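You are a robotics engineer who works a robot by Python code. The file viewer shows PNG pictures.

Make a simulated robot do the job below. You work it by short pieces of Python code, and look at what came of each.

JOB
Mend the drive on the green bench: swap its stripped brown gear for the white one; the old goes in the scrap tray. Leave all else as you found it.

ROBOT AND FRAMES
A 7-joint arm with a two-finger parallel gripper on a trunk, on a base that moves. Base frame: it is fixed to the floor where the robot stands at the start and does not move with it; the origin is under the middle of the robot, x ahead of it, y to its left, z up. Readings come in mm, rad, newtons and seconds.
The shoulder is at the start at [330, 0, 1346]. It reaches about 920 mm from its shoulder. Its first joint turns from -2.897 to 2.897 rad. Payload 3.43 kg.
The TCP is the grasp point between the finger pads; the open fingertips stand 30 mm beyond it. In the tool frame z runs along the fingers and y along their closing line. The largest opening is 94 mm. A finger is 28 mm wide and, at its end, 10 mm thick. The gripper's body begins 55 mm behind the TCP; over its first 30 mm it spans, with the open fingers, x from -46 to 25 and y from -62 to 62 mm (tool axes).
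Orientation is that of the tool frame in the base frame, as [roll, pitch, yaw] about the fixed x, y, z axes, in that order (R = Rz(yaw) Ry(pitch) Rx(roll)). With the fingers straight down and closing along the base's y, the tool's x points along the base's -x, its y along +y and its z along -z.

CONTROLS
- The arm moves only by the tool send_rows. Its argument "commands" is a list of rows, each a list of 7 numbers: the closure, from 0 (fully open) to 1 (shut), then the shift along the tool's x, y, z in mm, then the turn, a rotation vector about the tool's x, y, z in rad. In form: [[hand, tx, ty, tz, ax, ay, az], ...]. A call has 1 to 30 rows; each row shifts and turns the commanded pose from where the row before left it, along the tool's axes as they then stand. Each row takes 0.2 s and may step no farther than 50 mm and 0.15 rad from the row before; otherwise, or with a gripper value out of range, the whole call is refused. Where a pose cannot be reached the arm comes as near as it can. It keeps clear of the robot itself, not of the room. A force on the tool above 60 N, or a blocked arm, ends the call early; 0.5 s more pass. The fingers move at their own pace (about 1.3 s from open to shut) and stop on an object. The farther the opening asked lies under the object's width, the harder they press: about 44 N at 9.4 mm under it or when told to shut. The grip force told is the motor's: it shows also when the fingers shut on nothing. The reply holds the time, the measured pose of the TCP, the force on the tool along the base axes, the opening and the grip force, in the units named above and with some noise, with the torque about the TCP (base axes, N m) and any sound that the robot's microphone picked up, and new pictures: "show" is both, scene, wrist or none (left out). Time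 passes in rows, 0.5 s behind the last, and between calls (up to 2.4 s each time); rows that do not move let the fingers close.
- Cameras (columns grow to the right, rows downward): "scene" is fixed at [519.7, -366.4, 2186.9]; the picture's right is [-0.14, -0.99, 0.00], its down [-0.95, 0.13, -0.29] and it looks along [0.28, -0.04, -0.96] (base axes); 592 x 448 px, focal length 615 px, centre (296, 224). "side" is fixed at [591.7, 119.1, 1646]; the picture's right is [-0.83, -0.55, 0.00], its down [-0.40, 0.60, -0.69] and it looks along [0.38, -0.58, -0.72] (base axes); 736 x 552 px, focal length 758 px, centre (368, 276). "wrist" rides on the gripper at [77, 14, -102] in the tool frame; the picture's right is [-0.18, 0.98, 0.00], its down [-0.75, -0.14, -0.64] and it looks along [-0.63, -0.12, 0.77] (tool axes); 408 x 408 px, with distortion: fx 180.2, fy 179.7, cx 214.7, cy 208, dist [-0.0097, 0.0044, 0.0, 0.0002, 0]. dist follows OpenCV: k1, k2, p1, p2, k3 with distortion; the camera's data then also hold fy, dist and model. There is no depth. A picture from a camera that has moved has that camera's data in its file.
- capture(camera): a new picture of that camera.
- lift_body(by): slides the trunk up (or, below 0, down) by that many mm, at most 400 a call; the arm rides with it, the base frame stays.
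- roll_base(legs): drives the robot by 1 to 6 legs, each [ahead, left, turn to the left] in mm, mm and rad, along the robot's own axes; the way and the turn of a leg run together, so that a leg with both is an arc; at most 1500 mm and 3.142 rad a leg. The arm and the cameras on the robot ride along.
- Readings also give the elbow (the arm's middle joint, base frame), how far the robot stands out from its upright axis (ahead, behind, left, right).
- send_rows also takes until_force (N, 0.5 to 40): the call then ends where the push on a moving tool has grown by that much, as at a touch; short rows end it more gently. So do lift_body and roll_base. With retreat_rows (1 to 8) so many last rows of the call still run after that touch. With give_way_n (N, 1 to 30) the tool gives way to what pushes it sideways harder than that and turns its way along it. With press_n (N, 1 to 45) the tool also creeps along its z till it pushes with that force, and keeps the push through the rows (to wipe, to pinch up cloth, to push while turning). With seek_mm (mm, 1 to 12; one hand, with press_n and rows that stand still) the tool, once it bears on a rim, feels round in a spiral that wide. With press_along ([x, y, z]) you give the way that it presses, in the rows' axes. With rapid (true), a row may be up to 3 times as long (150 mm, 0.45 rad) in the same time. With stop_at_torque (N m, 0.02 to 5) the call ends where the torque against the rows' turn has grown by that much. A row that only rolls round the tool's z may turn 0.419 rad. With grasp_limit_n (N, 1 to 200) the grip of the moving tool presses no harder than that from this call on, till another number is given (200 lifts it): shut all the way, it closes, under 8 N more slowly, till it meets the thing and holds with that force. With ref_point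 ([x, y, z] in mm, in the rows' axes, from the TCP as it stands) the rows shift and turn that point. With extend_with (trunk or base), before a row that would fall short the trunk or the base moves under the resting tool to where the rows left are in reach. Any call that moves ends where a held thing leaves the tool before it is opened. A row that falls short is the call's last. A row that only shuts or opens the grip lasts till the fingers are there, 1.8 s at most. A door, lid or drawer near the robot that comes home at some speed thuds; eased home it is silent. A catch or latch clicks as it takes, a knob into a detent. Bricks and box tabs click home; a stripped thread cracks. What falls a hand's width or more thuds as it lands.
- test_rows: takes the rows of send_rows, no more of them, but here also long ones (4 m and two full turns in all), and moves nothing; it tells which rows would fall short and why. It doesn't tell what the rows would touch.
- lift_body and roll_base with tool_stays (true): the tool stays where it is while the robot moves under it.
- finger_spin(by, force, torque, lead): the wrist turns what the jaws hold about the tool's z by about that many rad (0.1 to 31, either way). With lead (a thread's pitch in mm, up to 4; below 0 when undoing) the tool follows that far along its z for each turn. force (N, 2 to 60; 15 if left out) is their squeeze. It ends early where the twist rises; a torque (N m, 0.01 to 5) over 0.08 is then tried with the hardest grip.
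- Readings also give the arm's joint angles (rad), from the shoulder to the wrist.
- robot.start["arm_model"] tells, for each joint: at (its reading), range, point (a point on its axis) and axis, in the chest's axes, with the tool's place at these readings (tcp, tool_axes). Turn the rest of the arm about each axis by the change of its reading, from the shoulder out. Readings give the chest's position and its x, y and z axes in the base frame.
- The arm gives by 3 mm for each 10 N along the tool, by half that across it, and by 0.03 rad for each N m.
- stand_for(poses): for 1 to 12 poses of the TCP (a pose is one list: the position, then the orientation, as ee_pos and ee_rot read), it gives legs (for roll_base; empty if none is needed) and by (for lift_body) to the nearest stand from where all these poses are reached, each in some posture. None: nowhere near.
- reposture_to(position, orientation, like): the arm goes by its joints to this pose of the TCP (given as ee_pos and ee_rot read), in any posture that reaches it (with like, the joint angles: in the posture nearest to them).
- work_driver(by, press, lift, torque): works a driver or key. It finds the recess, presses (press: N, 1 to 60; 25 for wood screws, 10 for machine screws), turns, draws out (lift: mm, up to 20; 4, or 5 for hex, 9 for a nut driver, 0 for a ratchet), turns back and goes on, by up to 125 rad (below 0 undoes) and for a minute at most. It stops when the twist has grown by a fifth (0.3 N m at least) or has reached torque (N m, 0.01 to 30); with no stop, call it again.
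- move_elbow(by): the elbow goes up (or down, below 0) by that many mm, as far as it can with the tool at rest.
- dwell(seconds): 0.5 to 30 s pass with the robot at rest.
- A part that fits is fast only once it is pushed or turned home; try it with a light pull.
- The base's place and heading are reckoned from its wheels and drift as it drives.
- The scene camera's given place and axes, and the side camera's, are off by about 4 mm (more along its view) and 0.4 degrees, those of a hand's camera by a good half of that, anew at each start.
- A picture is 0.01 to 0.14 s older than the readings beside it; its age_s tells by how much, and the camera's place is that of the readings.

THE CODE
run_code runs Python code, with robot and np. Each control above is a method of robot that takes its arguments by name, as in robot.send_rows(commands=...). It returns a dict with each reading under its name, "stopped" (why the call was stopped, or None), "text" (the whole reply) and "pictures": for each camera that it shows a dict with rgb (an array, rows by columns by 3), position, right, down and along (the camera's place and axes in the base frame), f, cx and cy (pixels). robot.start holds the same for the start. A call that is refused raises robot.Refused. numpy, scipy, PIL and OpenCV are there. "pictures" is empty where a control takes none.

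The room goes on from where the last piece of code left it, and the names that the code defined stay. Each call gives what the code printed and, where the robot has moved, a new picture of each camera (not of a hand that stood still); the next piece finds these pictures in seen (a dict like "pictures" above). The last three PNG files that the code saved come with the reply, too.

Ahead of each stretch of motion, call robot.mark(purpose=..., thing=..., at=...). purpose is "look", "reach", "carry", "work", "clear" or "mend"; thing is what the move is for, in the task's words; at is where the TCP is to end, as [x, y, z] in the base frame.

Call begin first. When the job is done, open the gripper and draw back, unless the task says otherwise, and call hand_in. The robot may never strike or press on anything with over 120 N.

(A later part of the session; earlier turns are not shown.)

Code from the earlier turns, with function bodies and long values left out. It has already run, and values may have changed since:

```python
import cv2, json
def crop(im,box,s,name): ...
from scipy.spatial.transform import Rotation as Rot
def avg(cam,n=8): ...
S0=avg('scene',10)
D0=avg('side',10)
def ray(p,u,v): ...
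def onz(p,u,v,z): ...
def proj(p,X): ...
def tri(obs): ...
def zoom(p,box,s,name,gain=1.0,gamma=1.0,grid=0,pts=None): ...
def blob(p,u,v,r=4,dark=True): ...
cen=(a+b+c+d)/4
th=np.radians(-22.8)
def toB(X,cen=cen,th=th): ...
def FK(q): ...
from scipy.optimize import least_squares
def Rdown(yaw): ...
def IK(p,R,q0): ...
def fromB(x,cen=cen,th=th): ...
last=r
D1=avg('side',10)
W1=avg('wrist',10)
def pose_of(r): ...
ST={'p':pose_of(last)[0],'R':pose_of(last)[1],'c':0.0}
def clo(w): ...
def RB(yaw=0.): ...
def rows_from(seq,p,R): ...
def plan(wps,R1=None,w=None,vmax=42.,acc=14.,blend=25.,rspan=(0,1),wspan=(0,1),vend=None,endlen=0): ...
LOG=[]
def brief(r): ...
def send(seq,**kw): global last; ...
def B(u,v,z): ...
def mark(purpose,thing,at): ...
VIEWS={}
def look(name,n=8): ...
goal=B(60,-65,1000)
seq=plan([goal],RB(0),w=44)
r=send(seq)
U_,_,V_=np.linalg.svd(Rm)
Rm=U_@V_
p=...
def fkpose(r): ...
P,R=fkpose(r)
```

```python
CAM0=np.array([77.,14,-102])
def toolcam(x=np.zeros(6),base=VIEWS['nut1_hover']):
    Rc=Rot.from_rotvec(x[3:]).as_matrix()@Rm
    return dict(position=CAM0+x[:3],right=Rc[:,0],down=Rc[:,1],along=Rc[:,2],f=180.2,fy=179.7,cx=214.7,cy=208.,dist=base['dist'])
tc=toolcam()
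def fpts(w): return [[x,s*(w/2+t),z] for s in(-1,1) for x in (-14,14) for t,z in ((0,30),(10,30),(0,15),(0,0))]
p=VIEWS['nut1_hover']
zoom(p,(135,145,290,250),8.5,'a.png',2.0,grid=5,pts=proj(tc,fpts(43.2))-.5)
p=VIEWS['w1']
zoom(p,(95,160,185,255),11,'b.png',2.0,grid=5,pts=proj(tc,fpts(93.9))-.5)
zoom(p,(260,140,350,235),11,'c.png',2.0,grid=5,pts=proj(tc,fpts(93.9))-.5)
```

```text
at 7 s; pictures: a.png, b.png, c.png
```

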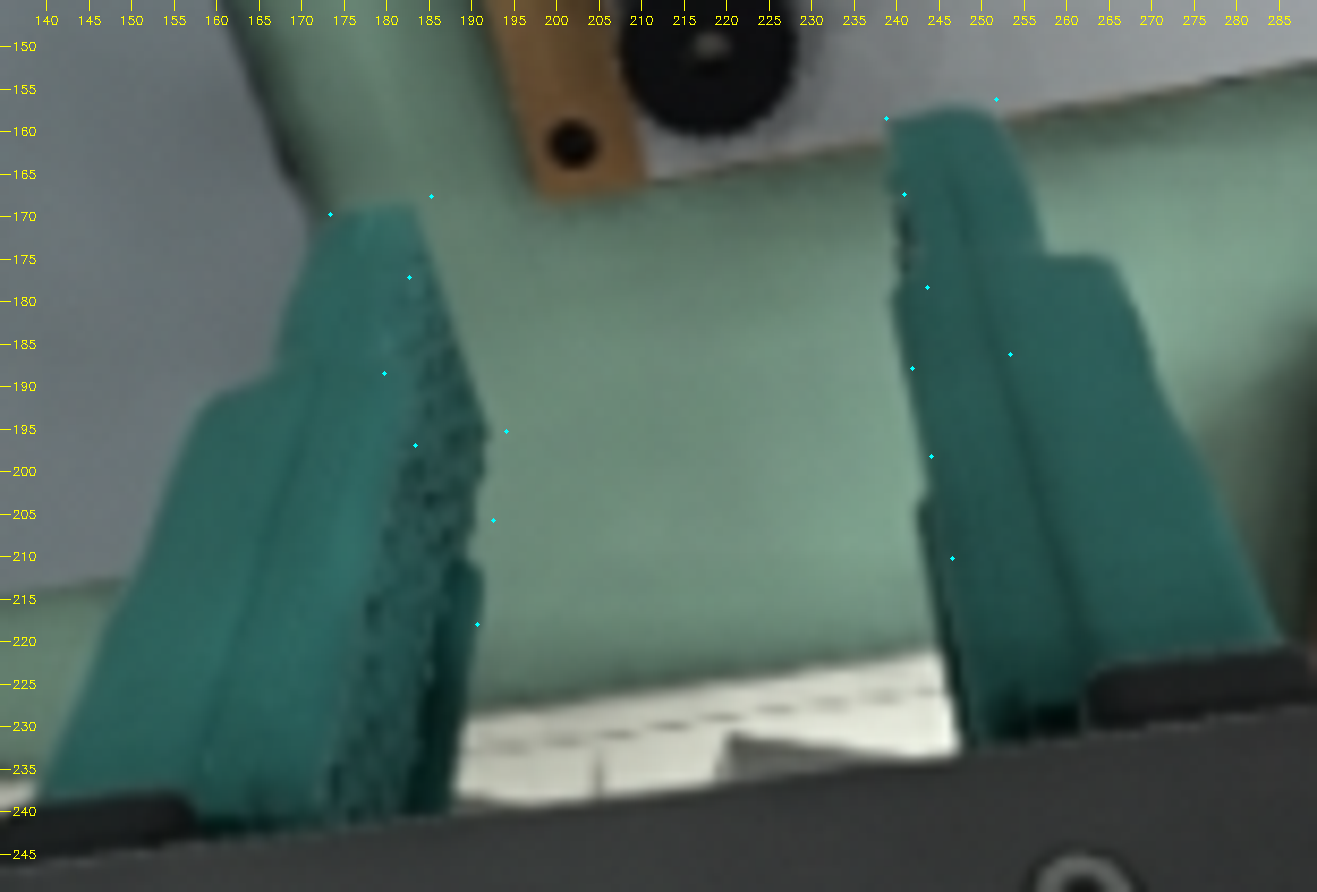

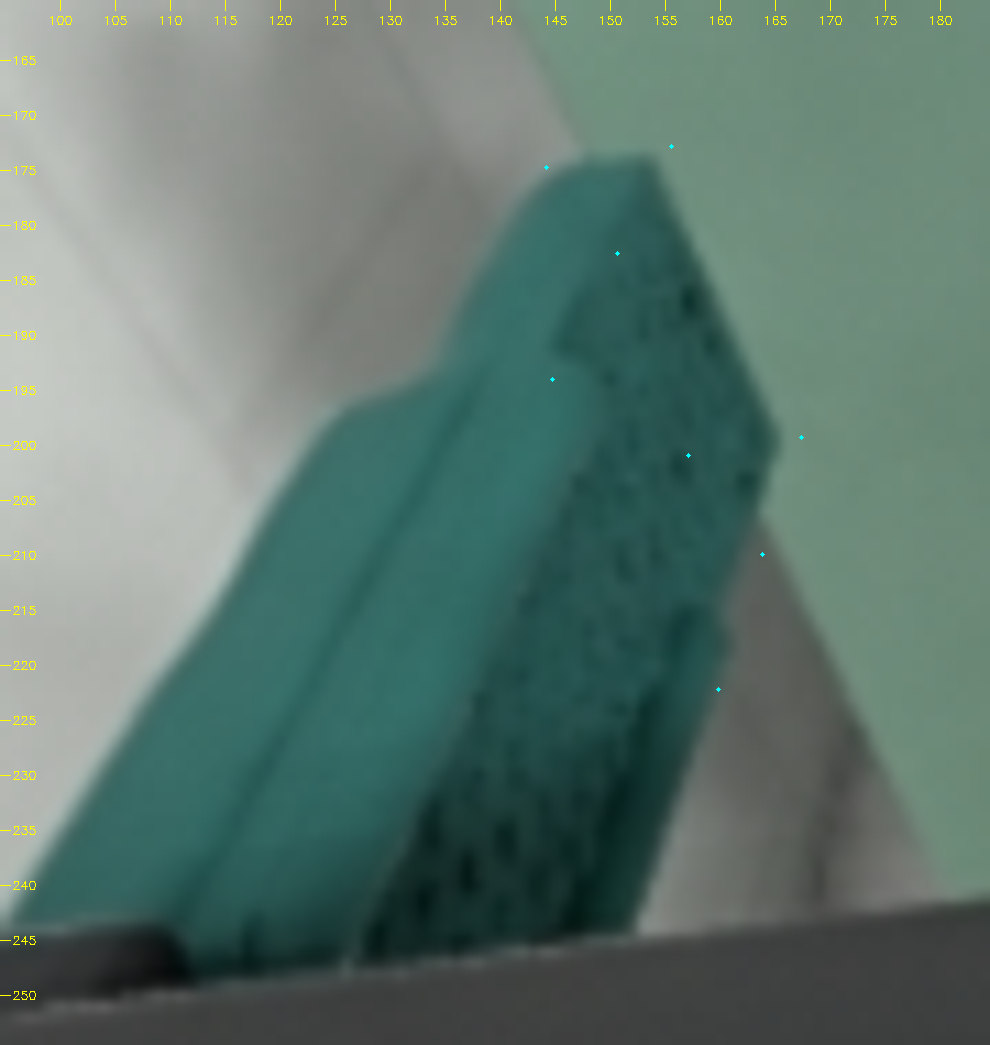

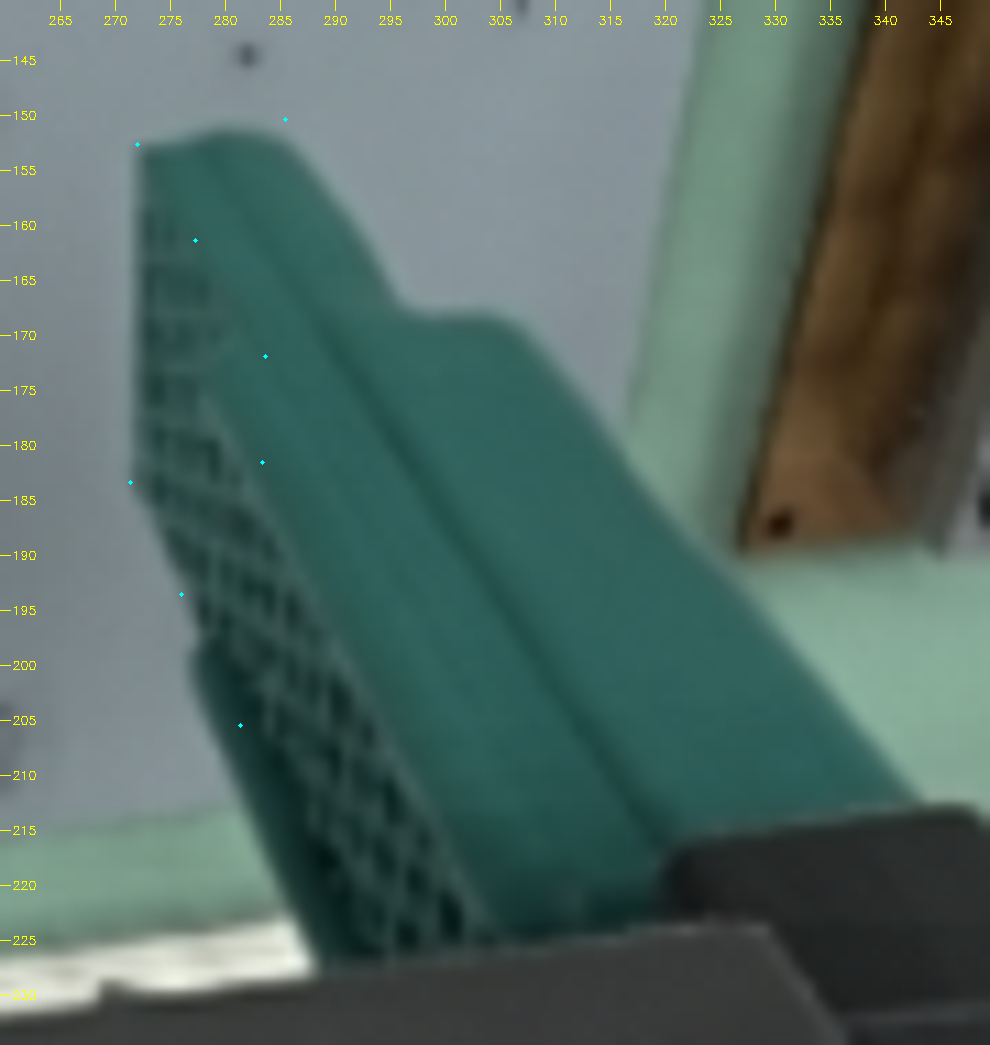

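```python
OBS=[] # (view, landmark, u, v, sigma)
FIX={'S':S0,'D':D0,'D1':D1}
def pic(n): return FIX[n] if n in FIX else VIEWS[n]
def add(view,name,u,v,r=0,dark=True,s=0.25):
    if r: u,v=blob(pic(view),u,v,r,dark)
    OBS[:]=[o for o in OBS if not(o[0]==view and o[1]==name)]
    OBS.append((view,name,u+.5,v+.5,s))
for n,(u,v) in dict(Lfr=(189.5,163.2),Lnr=(161.4,246.5),Lfl=(49,128),Lnl=(16,208),Bfl=(204.8,172.6),Bnl=(179.3,250.3),Bfr=(282,192),Bnr=(259.3,271),Rfl=(313.3,170.9),Rfr=(431,200),Rnr=(407,310.9),Rnl=(284,278.3)).items(): add('S',n,u,v,3)
for n,(u,v) in dict(Lfr=(175.8,400.2),Lnr=(253.3,532.7),Bfl=(210.6,392.6),Bnl=(286,512.2),Rfl=(344.7,281),Rnr=(619.3,314.9)).items(): add('D',n,u,v,5)
for n,(u,v) in dict(Rnl=(459.3,409.6),Bnr=(421,431.3)).items(): add('D1',n,u,v,5)
add('D1','white',421.7,282.9,2); add('S','white',341,206.5,s=.4); add('nut1_hover','white',107.6,179.8,3)
for n,(u,v) in dict(Rnr=(208,145.5),Rnl=(323,123.3),Rfr=(224,219),Bnr=(348,119),Bfr=(330.3,187)).items(): add('w1',n,u,v,3)
for n,(u,v) in dict(Rfr=(38.3,226),Bfr=(201.9,161.5),Lfr=(374,140)).items(): add('nut1_hover',n,u,v,4 if n!='Rfr' else 3)
add('nut1_hover','nutF',217.9,150.6,s=.4); add('S','nutF',265.2,194.8,s=.3); add('w1','nutF',353.7,185.5,s=.6)
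add('S','nutN',190.5,237,s=.4); add('D','nutN',293.5,457.7,s=.5)
add('S','covFR',273.7,188.7,s=.4); add('nut1_hover','covFR',210.6,165.9,s=.4)
add('S','covFL',206.7,173,s=.4); add('D','covFL',223,373.5,s=.5); add('nut1_hover','covFL',350,141,s=.6)
def redfit(p,u,v,r):
    im=p['rgb']; x0,y0=int(u-r),int(v-r); sub=im[max(y0,0):y0+2*r,max(x0,0):x0+2*r]
    m=(sub[...,0]-0.5*(sub[...,1]+sub[...,2])); m=m/np.percentile(m,97)
    from skimage import measure
    return None
def contour(p,box,fn,lev,up=8):
    x0,y0,x1,y1=box; m=fn(p['rgb'][y0:y1,x0:x1]).astype(np.float32)
    m=cv2.resize(m,None,fx=up,fy=up,interpolation=cv2.INTER_CUBIC)
    cs,_=cv2.findContours((m>lev).astype(np.uint8),cv2.RETR_EXTERNAL,cv2.CHAIN_APPROX_NONE)
    c=max(cs,key=cv2.contourArea)[:,0,:].astype(float)
    return (c+.5)/up+np.array([x0,y0])   # +0.5 convention
def circfit(P):
    A=np.c_[2*P[:,:2],np.ones(len(P))]; s=np.linalg.lstsq(A,(P[:,:2]**2).sum(1),rcond=None)[0]
    r=np.sqrt(s[2]+s[0]**2+s[1]**2); return s[:2],r,np.std(np.linalg.norm(P[:,:2]-s[:2],axis=1))
def circ_center_px(p,c,z):
    P=np.array([onz(p,u,v,z) for u,v in c[::4]]); cc,rr,e=circfit(P); return proj(p,np.r_[cc,z])-.5,rr,e
red=lambda s:(s[...,0]-0.5*(s[...,1]+s[...,2]))
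for vw,box in (('nut1_hover',(250,25,310,92)),('w1',(374,146,403,170)),('S',(218,204,241,226))):
    p=pic(vw); lev=0.5*np.percentile(red(p['rgb'][box[1]:box[3],box[0]:box[2]]),90)
    px,rr,e=circ_center_px(p,contour(p,box,red,lev),904); print(vw,px,rr,e); add(vw,'puck',*px,s=.3)
FOBS=[(43.2,14,-1,183.1,168.6),(43.2,-14,-1,191.9,195.0),(43.2,14,1,238.9,158.7),(93.9,14,-1,153.9,173.7),(93.9,-14,-1,165.4,199.5),(93.9,14,1,272.1,152.9),(93.9,-14,1,271.6,183.4)]
def moved(p,dp,dr):
    q=dict(p); R=Rot.from_rotvec(dr).as_matrix(); q['position']=p['position']+dp
    for k in('right','down','along'): q[k]=R@p[k]
    return q
def wristcam(p,x,e=np.zeros(6)):
    Rc=np.array([p['right'],p['down'],p['along']]).T; Rt=Rc@Rm.T
    return moved(p,Rt@x[:3]+e[:3],Rt@x[3:]+e[3:])
CAL={}; LM={}; EXTRA=[]
def BA(verbose=True):
    names=sorted({o[1] for o in OBS}); wv=sorted({o[0] for o in OBS if o[0] not in FIX})
    X0=[]
    for n in names:
        ob=[(pic(o[0]),o[2],o[3]) for o in OBS if o[1]==n]
        X0.append(LM[n] if n in LM else (tri(ob)[0] if len(ob)>1 else onz(*ob[0],861)))
    nv=len(wv); x0=np.r_[np.zeros(20),np.zeros(6*nv),np.ravel(X0)]; x0[19]=861
    flat=[i for i,n in enumerate(names) if n[0] in 'LR' and len(n)==3]
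    def cams(x):
        C={'S':moved(S0,x[6:9],x[9:12]),'D':moved(D0,x[12:15],x[15:18])}; C['D1']=C['D']
        for i,v in enumerate(wv): C[v]=wristcam(VIEWS[v],x[:6],x[20+6*i:26+6*i])
        return C
    def f(x,det=False):
        C=cams(x); X=x[20+6*nv:].reshape(-1,3); res=[]
        for v,n,u,w,s in OBS: res.append((proj(C[v],X[names.index(n)])-(u,w))/s)
        if det: return res
        t=toolcam(x[:6])
        for w,xx,sg,u,v in FOBS: res.append((proj(t,[xx,sg*(w/2+x[18]),30])-(u+.5,v+.5))/0.5)
        res+= [x[:3]/2,x[3:6]/0.004,x[6:9]/6,x[9:12]/0.008,x[12:15]/6,x[15:18]/0.008,[x[18]/2]]
        for i in range(nv): res+=[x[20+6*i:23+6*i]/0.5,x[23+6*i:26+6*i]/0.001]
        res.append((X[flat,2]-x[19])/0.15)
        for fn in EXTRA: res.append(np.atleast_1d(fn(dict(zip(names,X)))))
        return np.concatenate(res)
    s=least_squares(f,x0,x_scale='jac',loss='soft_l1',f_scale=2); x=s.x
    cov=np.linalg.pinv(s.jac.T@s.jac); sd=np.sqrt(np.diag(cov))
    CAL['w']=x[:6]; CAL['C']=cams(x); CAL['zmat']=x[19]; CAL['e']={v:x[20+6*i:26+6*i] for i,v in enumerate(wv)}
    for n,X in zip(names,x[20+6*nv:].reshape(-1,3)): LM[n]=X
    print('wrist',x[:6].round(4),'sd',sd[:6].round(4),'pad',x[18].round(2),'zmat',x[19].round(2),sd[19].round(2),'cost',round(s.cost,1))
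    if verbose:
        for i,n in enumerate(names): print(' ',n,toB(LM[n],cen,th).round(2),sd[20+6*nv+3*i:23+6*nv+3*i].round(2))
        for v in wv: print(' ',v,CAL['e'][v].round(4))
    for o,rr in zip(OBS,f(x,True)):
        if np.abs(rr).max()>2.2: print('  resid',o[:2],(rr*o[4]).round(2))
BA()
```

```text
nut1_hover [280.73288621  60.89016201] 16.27345100163172 0.07919248607540778
w1 [388.75955515 158.18818252] 16.305620478993685 0.3372977073711652
S [229.3337296  215.09975351] 15.943100699210806 0.15993826090515523
wrist [ 6.3940e-01  1.3225e+00 -8.1170e-01  2.9000e-03  4.0000e-04  2.0000e-04] sd [0.6542 0.331  1.0446 0.0017 0.0026 0.0019] pad 1.21 zmat 867.26 1.44 cost 30.2
  Bfl [ 91.05  96.53 864.89] [1.39 1.02 2.01]
  Bfr [ 93.53 -88.59 861.13] [1.07 0.81 1.99]
  Bnl [-99.52  95.46 865.16] [1.14 1.05 2.03]
  Bnr [-98.66 -88.72 865.35] [0.88 0.87 1.61]
  Lfl [101.77 483.5  867.26] [2.13 1.97 1.45]
  Lfr [102.7  137.47 867.27] [1.24 0.99 1.45]
  Lnl [-103.2   482.12  867.26] [1.89 2.07 1.45]
  Lnr [-101.8   136.53  867.25] [1.09 1.09 1.45]
  Rfl [ 159.03 -143.07  867.23] [1.13 0.93 1.45]
  Rfr [ 160.53 -419.49  867.28] [1.22 1.23 1.45]
  Rnl [-100.35 -144.73  867.28] [0.85 0.85 1.45]
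  Rnr [ -99.35 -419.46  867.24] [1.07 1.08 1.45]
  covFL [ 77.26  79.94 908.22] [1.29 0.93 1.71]
  covFR [ 80.65 -72.71 905.26] [1.74 1.17 3.85]
  nutF [ 58.9  -60.2  916.28] [1.17 0.77 2.45]
  nutN [-75.63  67.7  920.33] [1.31 1.1  2.41]
  puck [ -4.34   3.7  909.07] [0.88 0.77 2.04]
  white [  88.96 -225.84  874.68] [1.06 1.31 1.81]
  nut1_hover [ 0.0817 -0.0854  0.0823 -0.0005  0.0002  0.0003]
  w1 [-0.101   0.1038 -0.1028  0.0003  0.     -0.0003]
  resid ('S', 'Bfr') [0.6  0.04]
  resid ('D1', 'white') [-0.07  0.77]
  resid ('nut1_hover', 'white') [-0.19  1.85]
at 7 s; pictures: none, as the robot has not moved
```

```python
add('nut1_hover','white',107.6,179.8,s=.3); add('D1','white',421.7,282.9,s=.3); BA(False)
n=toB(LM['nutF'],cen,th); print(n)
r=send(plan([B(n[0],n[1],950)],w=38))
p=look('nut1_low')
def line(goal,step,w=None,R1=None):
    goal=np.array(goal,float); k=max(1,int(np.ceil(np.linalg.norm(goal-ST['p'])/step))); c1=ST['c'] if w is None else clo(w)
    rv=np.zeros(3) if R1 is None else Rot.from_matrix(ST['R'].T@R1).as_rotvec()
    return [(ST['p']+(goal-ST['p'])*i/k,ST['R']@Rot.from_rotvec(rv*i/k).as_matrix(),ST['c']+(c1-ST['c'])*i/k) for i in range(1,k+1)]
zoom(p,(165,140,265,225),12,'a.png',2.2,0.7,grid=5,pts=proj(wristcam(p,CAL['w']),[LM['nutF'],LM['covFR']])-.5)
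zoom(p,(0,0,408,260),3.3,'b.png',1.6,grid=20)
```

```text
wrist [ 8.6560e-01  1.4608e+00 -6.7470e-01  3.9000e-03 -1.4000e-03  4.0000e-04] sd [0.6551 0.3321 1.0417 0.0017 0.0026 0.0019] pad 1.21 zmat 868.44 1.43 cost 11.8
[ 59.17728727 -60.39121181 916.02362784]
t 8.2 B [ 60.11 -61.4  950.5 ] rot [-0.0013 -0.0016 -0.0007] cmd-meas [-0.93  1.01 -0.5 ] w 37.6 g 0.1 F [1.6, 0.0, 0.4] T [0.04, -0.02, 0.0] stopped None
    joints allow a turn about the tool's z of: [3.84, -2.618]
at 8 s; pictures: scene, wrist, side, a.png, b.png
```

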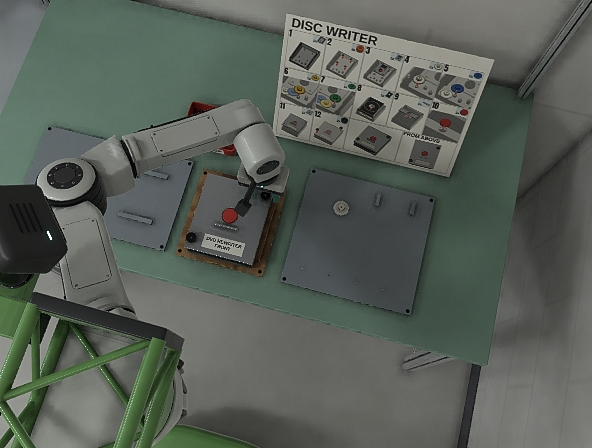

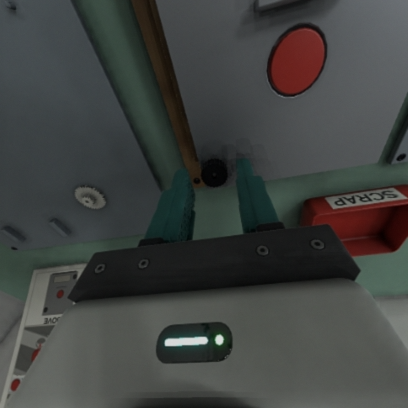

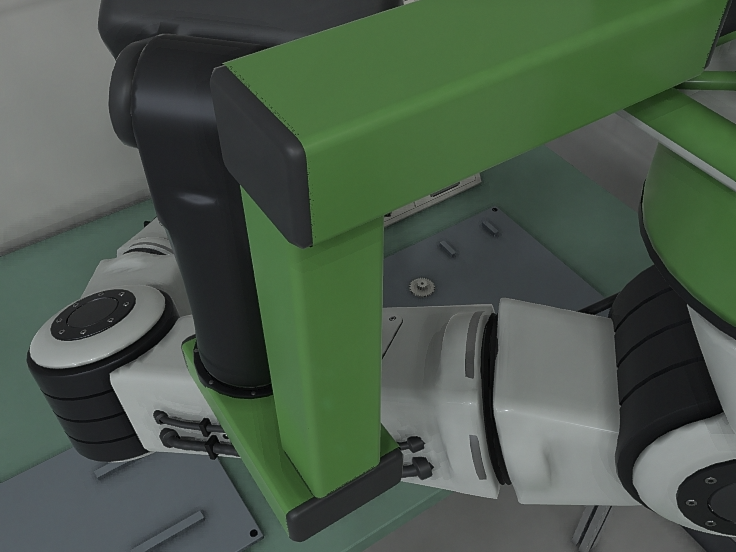

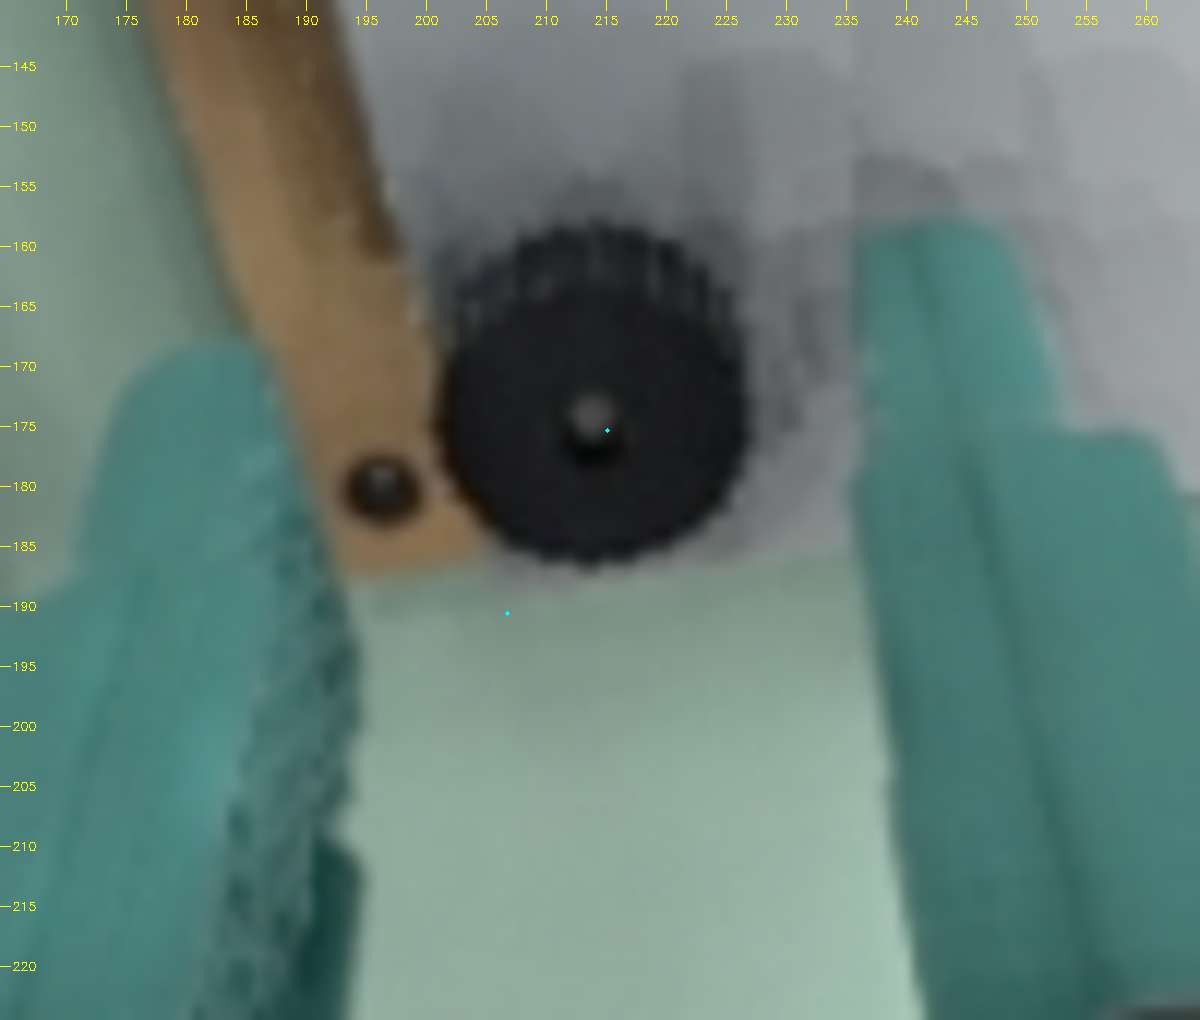

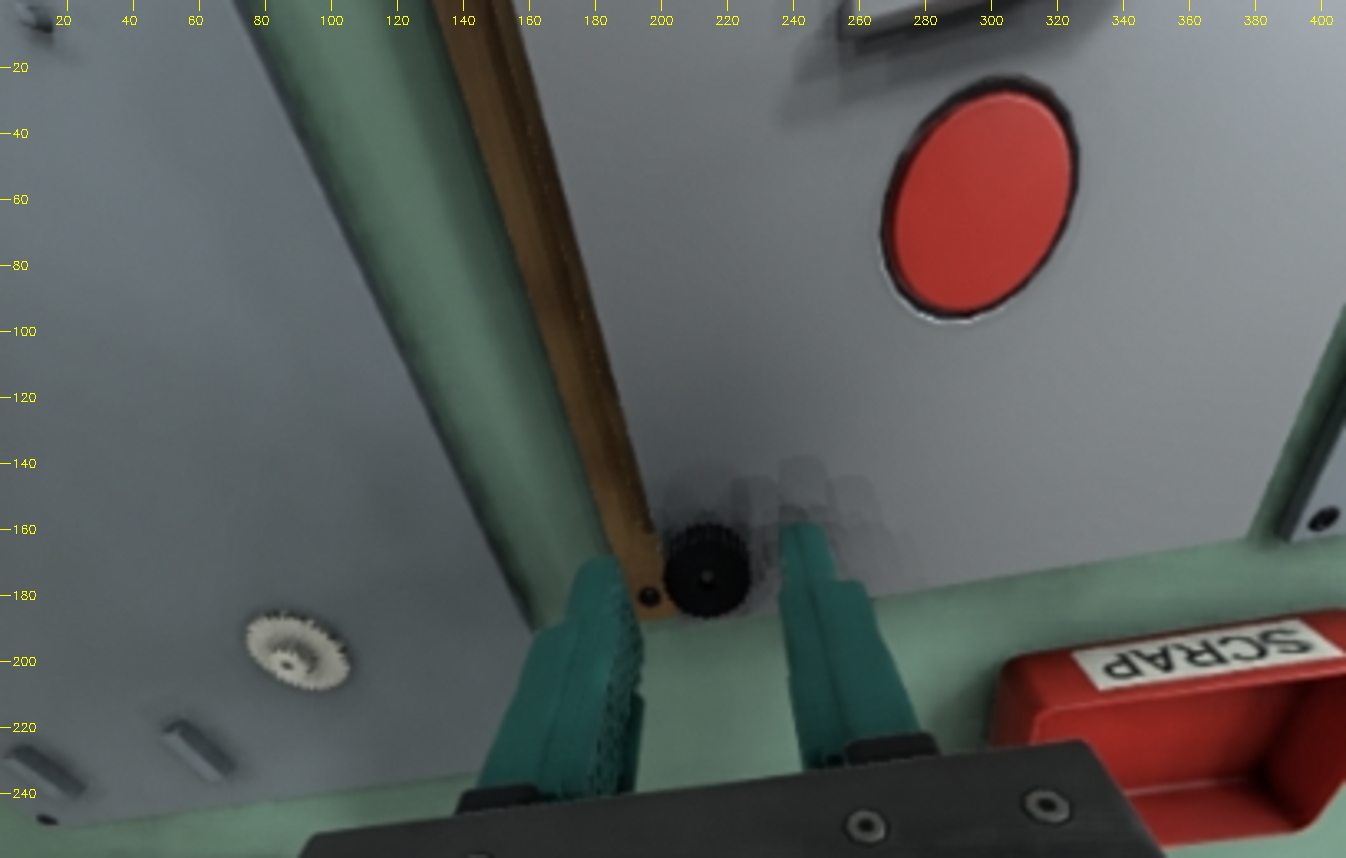

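```python
v='nut1_low'; p=VIEWS[v]
add(v,'nutF',213.9,175.3,s=.3); add(v,'Bfr',196.3,180.4,5); add(v,'Lfr',400.5,156.7,6); add(v,'Rfr',13.6,248,4); add(v,'white',86.5,201.0,s=.4)
box=(260,18,332,100); px,rr,e=circ_center_px(p,contour(p,box,red,0.5*np.percentile(red(p['rgb'][18:100,260:332]),90)),907); add(v,'puck',*px,s=.3); print(rr)
BA()
def tcp_est(v):
    c=CAL['C'][v] if v in CAL['C'] else wristcam(VIEWS[v],CAL['w']); x=CAL['w']
    Rt=np.array([c['right'],c['down'],c['along']]).T@(Rot.from_rotvec(x[3:]).as_matrix()@Rm).T
    return c['position']-Rt@(CAM0+x[:3]),Rt
t,Rt=tcp_est(v); print('tcp est',toB(t),'cmd',toB(ST['p']), 'nut in tool',Rt.T@(LM['nutF']-t))
r=send(line(ST['p']+[0,0,-20],1.5),until_force=2.5)
p=look('nut1_touch')
zoom(p,(165,140,265,225),12,'a.png',2.2,0.7,grid=5,pts=proj(wristcam(p,CAL['w']),[LM['nutF'],LM['covFR']])-.5)
```

```text
16.00052570973728
wrist [ 6.4360e-01  1.2498e+00 -9.7510e-01  2.2000e-03  8.0000e-04  6.0000e-04] sd [0.6445 0.2999 1.0436 0.0014 0.0024 0.0019] pad 1.24 zmat 867.98 1.32 cost 25.7
  Bfl [ 89.97  95.53 866.14] [1.27 0.88 1.89]
  Bfr [ 94.1  -87.77 858.67] [0.98 0.7  1.75]
  Bnl [-100.07   94.6   865.93] [1.04 0.93 1.93]
  Bnr [-99.14 -89.22 866.15] [0.79 0.77 1.5 ]
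  Lfl [100.72 481.85 867.98] [2.   1.78 1.33]
  Lfr [101.75 136.26 867.97] [1.09 0.81 1.32]
  Lnl [-103.83  480.48  867.98] [1.77 1.88 1.33]
  Lnr [-102.35  135.57  867.97] [0.98 0.95 1.33]
  Rfl [ 158.43 -143.86  867.97] [0.99 0.79 1.33]
  Rfr [ 159.64 -419.33  867.97] [1.07 1.13 1.32]
  Rnl [-100.79 -145.17  868.  ] [0.75 0.76 1.33]
  Rnr [ -99.71 -419.71  867.98] [0.97 0.99 1.33]
  covFL [ 76.43  79.04 908.96] [1.18 0.79 1.63]
  covFR [ 80.38 -73.   904.68] [1.68 1.1  3.81]
  nutF [ 57.86 -60.68 918.7 ] [1.02 0.68 2.03]
  nutN [-76.19  66.98 920.72] [1.23 1.   2.33]
  puck [ -4.75   3.35 909.37] [0.77 0.67 1.89]
  white [  87.35 -225.93  878.41] [0.85 1.17 1.55]
  nut1_hover [-2.115e-01 -5.190e-02 -2.221e-01 -1.200e-03  8.000e-04 -1.000e-04]
  nut1_low [ 3.951e-01  5.430e-02  4.372e-01  1.000e-03 -1.100e-03  2.000e-04]
  w1 [-1.821e-01 -4.000e-04 -1.808e-01  0.000e+00  4.000e-04 -1.000e-04]
  resid ('nut1_hover', 'Bfr') [ 1.12 -0.24]
tcp est [ 60.5839081  -61.41475769 949.44803602] cmd [ 59.17728727 -60.39121181 950.        ] nut in tool [ 2.8156791   0.70308675 30.74069057]
t 10.8 B [ 60.64 -60.09 938.  ] rot [ 0.0029 -0.0023 -0.0017] cmd-meas [0. 0. 0.] w 37.6 g 0.0 F [-1.3, -0.1, 2.4] T [0.02, -0.02, -0.03] stopped stopped in row 11: the force on the tool changed by as much as was asked; the commanded pose now lies on the row's line, as far along as the tool got
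    joints allow a turn about the tool's z of: [3.84, -2.618]
    stopped in row 11: the force on the tool changed by as much as was asked; the commanded pose now lies on the row's line, as far along as the tool got
at 11 s; pictures: scene, wrist, side, a.png
```

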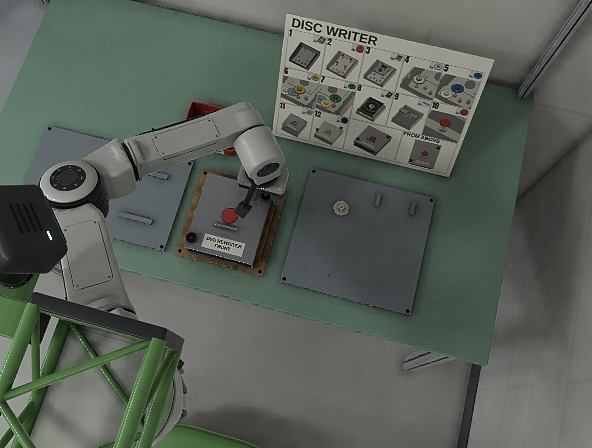

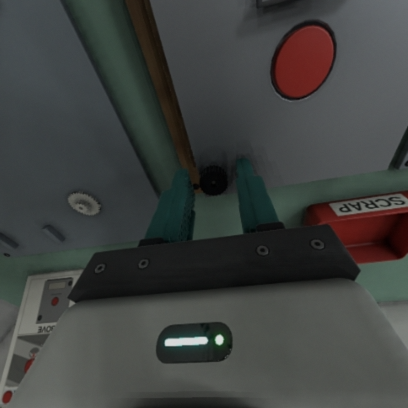

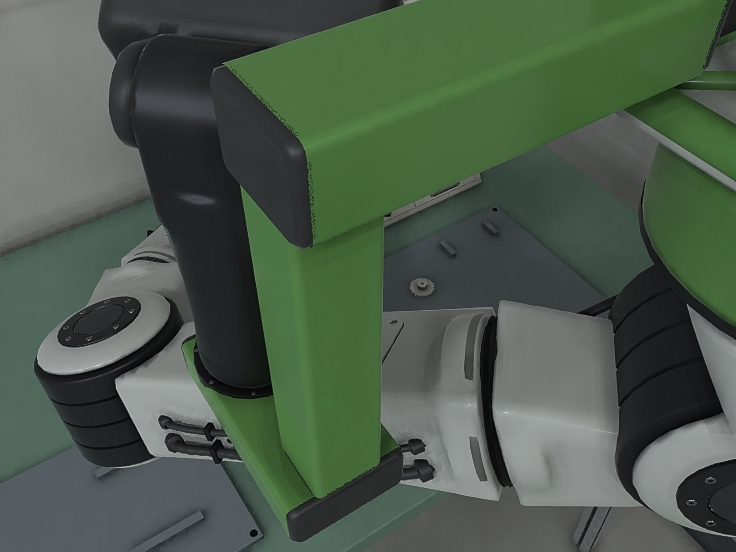

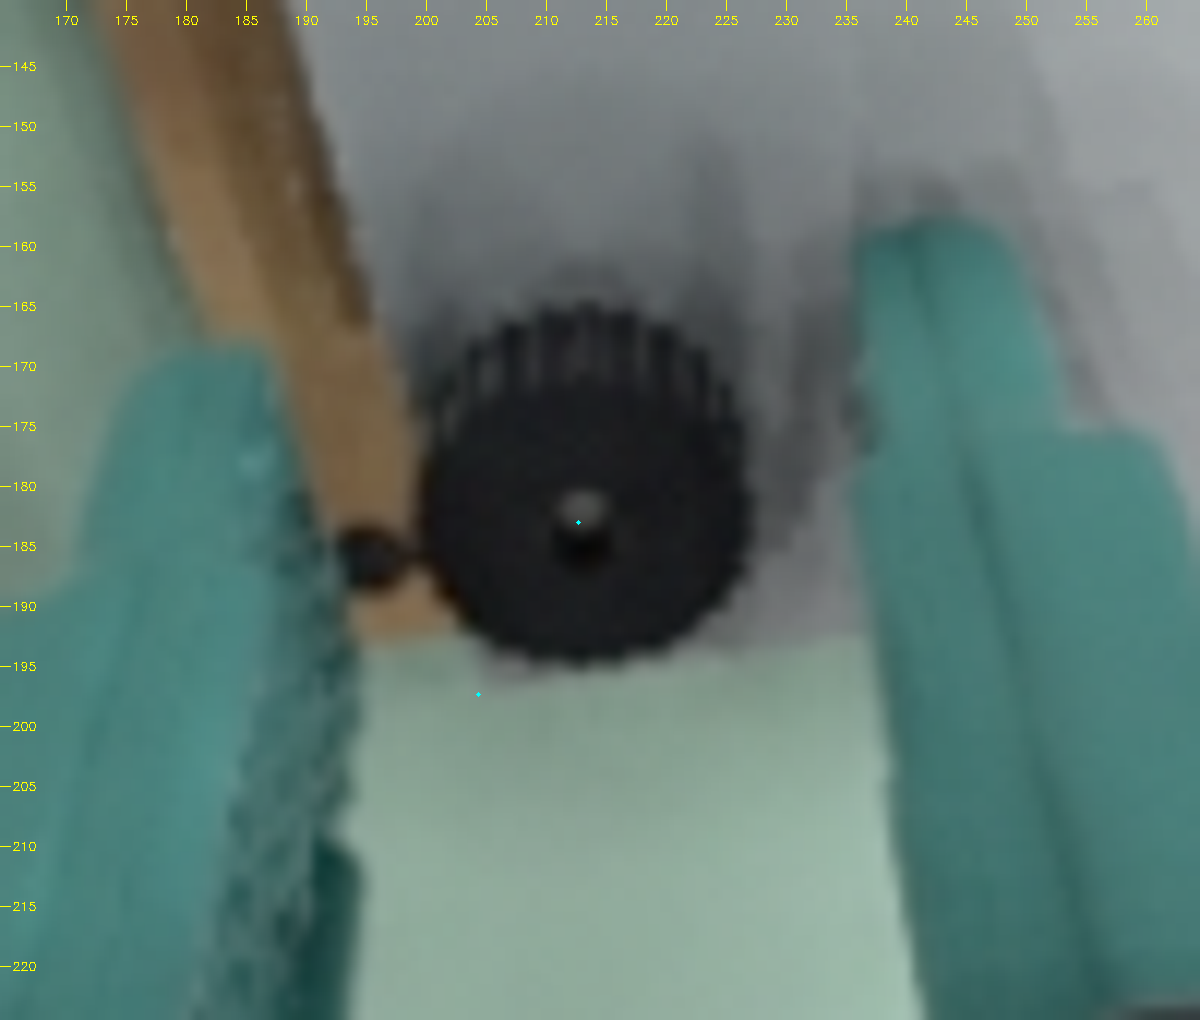

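```python
ST['p']=B(59.177,-60.391,937.8); ST['R']=RB(0)
def send(seq,**kw):
    global last
    for i in range(0,len(seq),30):
        part=seq[i:i+30]
        r=robot.send_rows(commands=rows_from(part,ST['p'],ST['R']),**kw); last=r; LOG.append(r)
        if r['stopped']:
            pm,Rm_=pose_of(r)
            if "on the row's line" in r['text']:
                P=np.array([ST['p']]+[s[0] for s in part]); best=None
                for j in range(len(part)):
                    d=P[j+1]-P[j]; t=np.clip((pm-P[j])@d/max(d@d,1e-9),0,1); e=np.linalg.norm(P[j]+t*d-pm)
                    if best is None or e<best[0]: best=(e,P[j]+t*d,part[j])
                ST['p'],ST['R'],ST['c']=best[1],best[2][1],best[2][2]
            else:
                ST['p'],ST['R']=pm,Rm_; ST['c']=part[-1][2]
            break
        ST['p'],ST['R'],ST['c']=part[-1]
    brief(r); return r
def blob(p,u,v,r=4,dark=True):
    g=p['rgb'].mean(2); H,W=g.shape
    for it in range(4):
        x0,y0=int(round(u)),int(round(v))
        ya,yb,xa,xb=max(y0-r,0),min(y0+r+1,H),max(x0-r,0),min(x0+r+1,W)
        sub=g[ya:yb,xa:xb]; yy,xx=np.mgrid[ya:yb,xa:xb]
        bg=np.percentile(np.r_[sub[0],sub[-1],sub[:,0],sub[:,-1]],30 if dark else 70)
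        if dark: lo=sub.min(); w=np.clip((bg*0.8+lo*0.2-sub)/(0.4*(bg-lo)),0,1)
        else: hi=sub.max(); w=np.clip((sub-(bg*0.8+hi*0.2))/(0.4*(hi-bg)),0,1)
        u=(w*xx).sum()/w.sum(); v=(w*yy).sum()/w.sum()
    return u,v
for o in list(OBS):
    if len(o[1])==3 and o[1][0] in 'LRB':
        rr={'S':3,'D':5,'D1':5,'w1':3}.get(o[0],5 if o[1]!='Rfr' else 3)
        if o[1]=='Lfr' and o[0].startswith('nut1'): rr=6
        u,w=blob(pic(o[0]),o[2]-.5,o[3]-.5,rr)
        if abs(u+.5-o[2])+abs(w+.5-o[3])>0.3: print(o,u+.5,w+.5)
        add(o[0],o[1],u,w)
v='nut1_touch'; p=VIEWS[v]
add(v,'nutF',213.2,183.4,s=.3); add(v,'Bfr',195.2,186.1,s=.4); add(v,'covFR',204.7,196.5,s=.6); add('nut1_low','covFR',206,190,s=.8)
box=(262,12,342,105); px,rr,e=circ_center_px(p,contour(p,box,red,0.5*np.percentile(red(p['rgb'][12:105,262:342]),90)),908); add(v,'puck',*px,s=.3); print(rr)
EXTRA[:]=[lambda X:[(X[k][2]-908)/0.4 for k in('covFR','covFL')],lambda X:[(X[k][2]-X['Bnl'][2])/0.2 for k in('Bfl','Bfr','Bnr')]]
BA()
t,Rt=tcp_est(v); print('tcp est',toB(t),'cmd',toB(ST['p']), 'nut in tool',Rt.T@(LM['nutF']-t))
c=CAL['C'][v]
for nm,(a,b),z in (('bottom near',(213.3,164.7),908),('top near',(213.3,171.3),919),('top far',(213.2,195),919),('top l',(199.3,183),919),('top r',(227.2,183),919)):
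    print(nm,toB(onz(c,a+.5,b+.5,z)).round(2))
```

```text
('S', 'Lnr', np.float64(161.9156781739425), np.float64(246.98540577136978), 0.25) 162.5820530232295 247.41808844750022
('D', 'Rfl', np.float64(345.156730436502), np.float64(281.45120866083346), 0.25) 344.93267909244673 281.6351214944305
('w1', 'Rfr', np.float64(224.12002783987853), np.float64(219.42959885265958), 0.25) 223.837452797803 219.25660830758673
('nut1_hover', 'Lfr', np.float64(374.3762788574906), np.float64(140.87175293804435), 0.25) 370.2941105186622 140.43856034900634
('nut1_low', 'Bfr', np.float64(199.0862799527329), np.float64(179.7737716495242), 0.25) 204.44753036437248 178.54313090418356
('nut1_low', 'Lfr', np.float64(400.67481277167747), np.float64(157.03186460206345), 0.25) 400.1743425030768 156.51944924628836
15.865865747411325
wrist [ 6.9370e-01  8.5040e-01 -1.1034e+00 -7.0000e-04  8.0000e-04  6.0000e-04] sd [0.5154 0.2901 0.8259 0.0014 0.0024 0.0019] pad 1.26 zmat 866.6 0.89 cost 116.1
  Bfl [ 90.46  95.78 864.48] [0.96 0.77 1.07]
  Bfr [ 91.25 -87.51 864.34] [0.73 0.58 1.07]
  Bnl [-99.7   95.24 864.46] [0.84 0.82 1.06]
  Bnr [-98.79 -88.32 864.54] [0.68 0.72 1.06]
  Lfl [101.75 481.68 866.6 ] [1.87 1.7  0.9 ]
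  Lfr [102.08 136.48 866.58] [0.91 0.73 0.89]
  Lnl [-103.01  480.83  866.6 ] [1.67 1.8  0.9 ]
  Lnr [-102.11  135.94  866.58] [0.89 0.89 0.9 ]
  Rfl [ 158.83 -143.35  866.59] [0.83 0.72 0.9 ]
  Rfr [ 159.66 -419.38  866.62] [1.   1.07 0.9 ]
  Rnl [-100.58 -144.16  866.63] [0.67 0.71 0.9 ]
  Rnr [ -99.71 -419.04  866.61] [0.95 0.94 0.9 ]
  covFL [ 76.56  80.1  908.14] [0.87 0.74 0.4 ]
  covFR [ 78.61 -72.28 907.87] [0.6  0.52 0.4 ]
  nutF [ 57.52 -60.33 919.68] [0.9  0.61 1.68]
  nutN [-75.82  67.79 919.07] [1.13 0.94 2.08]
  puck [ -4.66   3.54 909.42] [0.65 0.64 1.68]
  white [  87.14 -225.27  878.18] [0.75 1.12 1.31]
  nut1_hover [-3.641e-01 -8.480e-02  3.309e-01  2.000e-04  0.000e+00  3.000e-04]
  nut1_low [ 7.483e-01  1.312e-01  1.990e-02  3.000e-04 -5.000e-04 -3.000e-04]
  nut1_touch [-3.570e-02  8.550e-02  1.281e-01  2.000e-04 -0.000e+00 -1.000e-04]
  w1 [-0.2742 -0.1671 -0.4945 -0.0006  0.0006  0.    ]
  resid ('S', 'Lnr') [-0.64 -0.33]
  resid ('w1', 'Bfr') [1.27 0.06]
  resid ('nut1_hover', 'Lfr') [ 1.83 -0.04]
  resid ('nut1_low', 'Bfr') [-6.71  1.87]
tcp est [ 61.03443549 -60.37997803 936.63698385] cmd [ 59.177 -60.391 937.8  ] nut in tool [ 3.49722934  0.03387429 16.95901258]
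bottom near [ 47.74 -58.24 908.  ]
top near [ 47.66 -58.21 919.  ]
top far [ 69.14 -62.36 919.  ]
top l [ 55.72 -70.91 919.  ]
top r [ 59.76 -49.4  919.  ]
at 11 s; pictures: none, as the robot has not moved
```

```python
from scipy import ndimage as ndi
def blob(p,u,v,r=4,dark=True,up=6):
    g=p['rgb'].max(2) if dark else 255-p['rgb'].min(2); H,W=g.shape
    x0,y0=int(round(u)),int(round(v)); r=r+2
    ya,yb,xa,xb=max(y0-r,0),min(y0+r+1,H),max(x0-r,0),min(x0+r+1,W)
    sub=cv2.resize(g[ya:yb,xa:xb].astype(np.float32),None,fx=up,fy=up,interpolation=cv2.INTER_CUBIC)
    yy,xx=np.mgrid[:sub.shape[0],:sub.shape[1]]; xx=(xx+.5)/up-.5+xa; yy=(yy+.5)/up-.5+ya
    d=np.hypot(xx-u,yy-v); core=d<max(1.5,(r-2)*0.5)
    lo=sub[core].min(); bg=np.median(sub[(d>r-2)&(d<r)])
    lab,n=ndi.label(sub<lo+0.5*(bg-lo)); k=lab[core][np.argmin(sub[core])]
    m=ndi.binary_fill_holes(lab==k)
    uu,vv=xx[m].mean(),yy[m].mean()
    if np.hypot(uu-u,vv-v)>1.6: print('   blob off',round(u,1),round(v,1),round(uu,1),round(vv,1)); return u,v
    return uu,vv
seeds={('S',k):v for k,v in dict(Lfr=(189,163.2),Lnr=(161.2,246.3),Lfl=(49,128),Lnl=(16,208),Bfl=(204.8,172.6),Bnl=(179.3,250.3),Bfr=(282,192),Bnr=(259.3,271),Rfl=(313.3,170.9),Rfr=(431,200),Rnr=(407,310.6),Rnl=(284,278.3)).items()}
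seeds.update({('w1',k):v for k,v in dict(Rnr=(208,145.5),Rnl=(323,123.3),Rfr=(224,219),Bnr=(348,119),Bfr=(330.3,187)).items()})
seeds.update({('nut1_hover',k):v for k,v in dict(Rfr=(38.3,226),Bfr=(201.9,161.5),Lfr=(374,140)).items()})
seeds.update({('nut1_low',k):v for k,v in dict(Rfr=(13.6,248),Bfr=(196.3,180.4),Lfr=(400.5,156.7)).items()})
seeds.update({('D',k):v for k,v in dict(Lfr=(175.8,400.2),Lnr=(253.3,532.7),Bfl=(210.6,392.6),Bnl=(286,512.2),Rfl=(344.7,281),Rnr=(619.3,314.9)).items()})
seeds.update({('D1',k):v for k,v in dict(Rnl=(459.3,409.6),Bnr=(421,431.3)).items()})
for (vw,k),(u,w) in seeds.items(): add(vw,k,u,w,3 if vw in('S','w1') or k=='Rfr' else 4)
BA()
v='nut1_touch'
t,Rt=tcp_est(v); print('tcp est',toB(t),'cmd',toB(ST['p']), 'nut in tool',Rt.T@(LM['nutF']-t))
c=CAL['C'][v]
for nm,(a,b),z in (('bottom near',(213.3,164.7),908),('top near',(213.3,171.3),919),('top far',(213.2,195),919),('top l',(199.3,183),919),('top r',(227.2,183),919)):
    print(nm,toB(onz(c,a+.5,b+.5,z)).round(2))
```

```text
wrist [ 5.4330e-01  1.1683e+00 -1.1806e+00  1.4000e-03  2.0000e-03  8.0000e-04] sd [0.4999 0.2778 0.807  0.0013 0.0023 0.0018] pad 1.27 zmat 867.96 0.83 cost 15.1
  Bfl [ 90.21  95.89 865.87] [0.89 0.74 0.97]
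  Bfr [ 90.76 -88.15 865.87] [0.66 0.51 0.96]
  Bnl [-99.81  95.26 865.88] [0.8  0.8  0.95]
  Bnr [-99.16 -88.64 865.9 ] [0.65 0.69 0.95]
  Lfl [101.18 481.42 867.96] [1.8  1.64 0.85]
  Lfr [102.01 137.   867.95] [0.87 0.71 0.83]
  Lnl [-102.98  480.43  867.96] [1.62 1.73 0.85]
  Lnr [-102.04  136.31  867.96] [0.85 0.83 0.85]
  Rfl [ 158.09 -143.84  867.97] [0.8  0.7  0.85]
  Rfr [ 159.18 -418.14  867.97] [0.98 0.99 0.84]
  Rnl [-101.03 -144.6   867.97] [0.65 0.67 0.84]
  Rnr [-100.07 -419.03  867.96] [0.9  0.89 0.85]
  covFL [ 76.93  79.62 908.12] [0.8  0.71 0.39]
  covFR [ 78.48 -72.45 907.87] [0.59 0.52 0.4 ]
  nutF [ 57.58 -60.39 919.44] [0.9  0.62 1.71]
  nutN [-75.98  67.56 920.68] [1.11 0.93 2.05]
  puck [ -4.72   3.65 908.91] [0.62 0.62 1.57]
  white [  87.11 -225.54  878.29] [0.73 1.08 1.25]
  nut1_hover [-1.842e-01 -1.911e-01 -1.743e-01 -6.000e-04  4.000e-04 -1.000e-04]
  nut1_low [ 6.089e-01  2.562e-01  1.149e-01  7.000e-04 -7.000e-04  6.000e-04]
  nut1_touch [-2.033e-01  1.180e-02  2.933e-01 -1.000e-04  0.000e+00 -2.000e-04]
  w1 [-1.763e-01 -8.400e-02 -2.109e-01 -1.000e-04  5.000e-04 -3.000e-04]
tcp est [ 60.91601067 -60.54605628 936.81263282] cmd [ 59.177 -60.391 937.8  ] nut in tool [ 3.32226632  0.14048043 17.37482528]
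bottom near [ 47.72 -58.41 908.  ]
top near [ 47.66 -58.35 919.  ]
top far [ 69.16 -62.52 919.  ]
top l [ 55.74 -71.08 919.  ]
top r [ 59.75 -49.53 919.  ]
at 11 s; pictures: none, as the robot has not moved
```

```python
g=B(56.5,-60.35,939.3)
r=send(line(g,1.6,w=27)+[(g,RB(0),1.0)],grasp_limit_n=15)
p=look('nut1_grip')
zoom(p,(165,140,265,225),12,'a.png',2.2,0.7,grid=5)
print(tcp_est('nut1_grip')[0]-B(0,0,0),toB(tcp_est('nut1_grip')[0]))
```

```text
t 13.2 B [ 57.14 -59.5  939.6 ] rot [ 0.0011 -0.0015 -0.0017] cmd-meas [-0.64 -0.85 -0.3 ] w 21.3 g 12.3 F [-1.2, 0.9, 0.3] T [0.04, 0.0, -0.04] stopped None
    joints allow a turn about the tool's z of: [3.84, -2.618]
[ 30.43720668 -78.51632769 938.20532951] [ 58.48524005 -60.5864173  938.20532951]
at 13 s; pictures: scene, wrist, side, a.png
```

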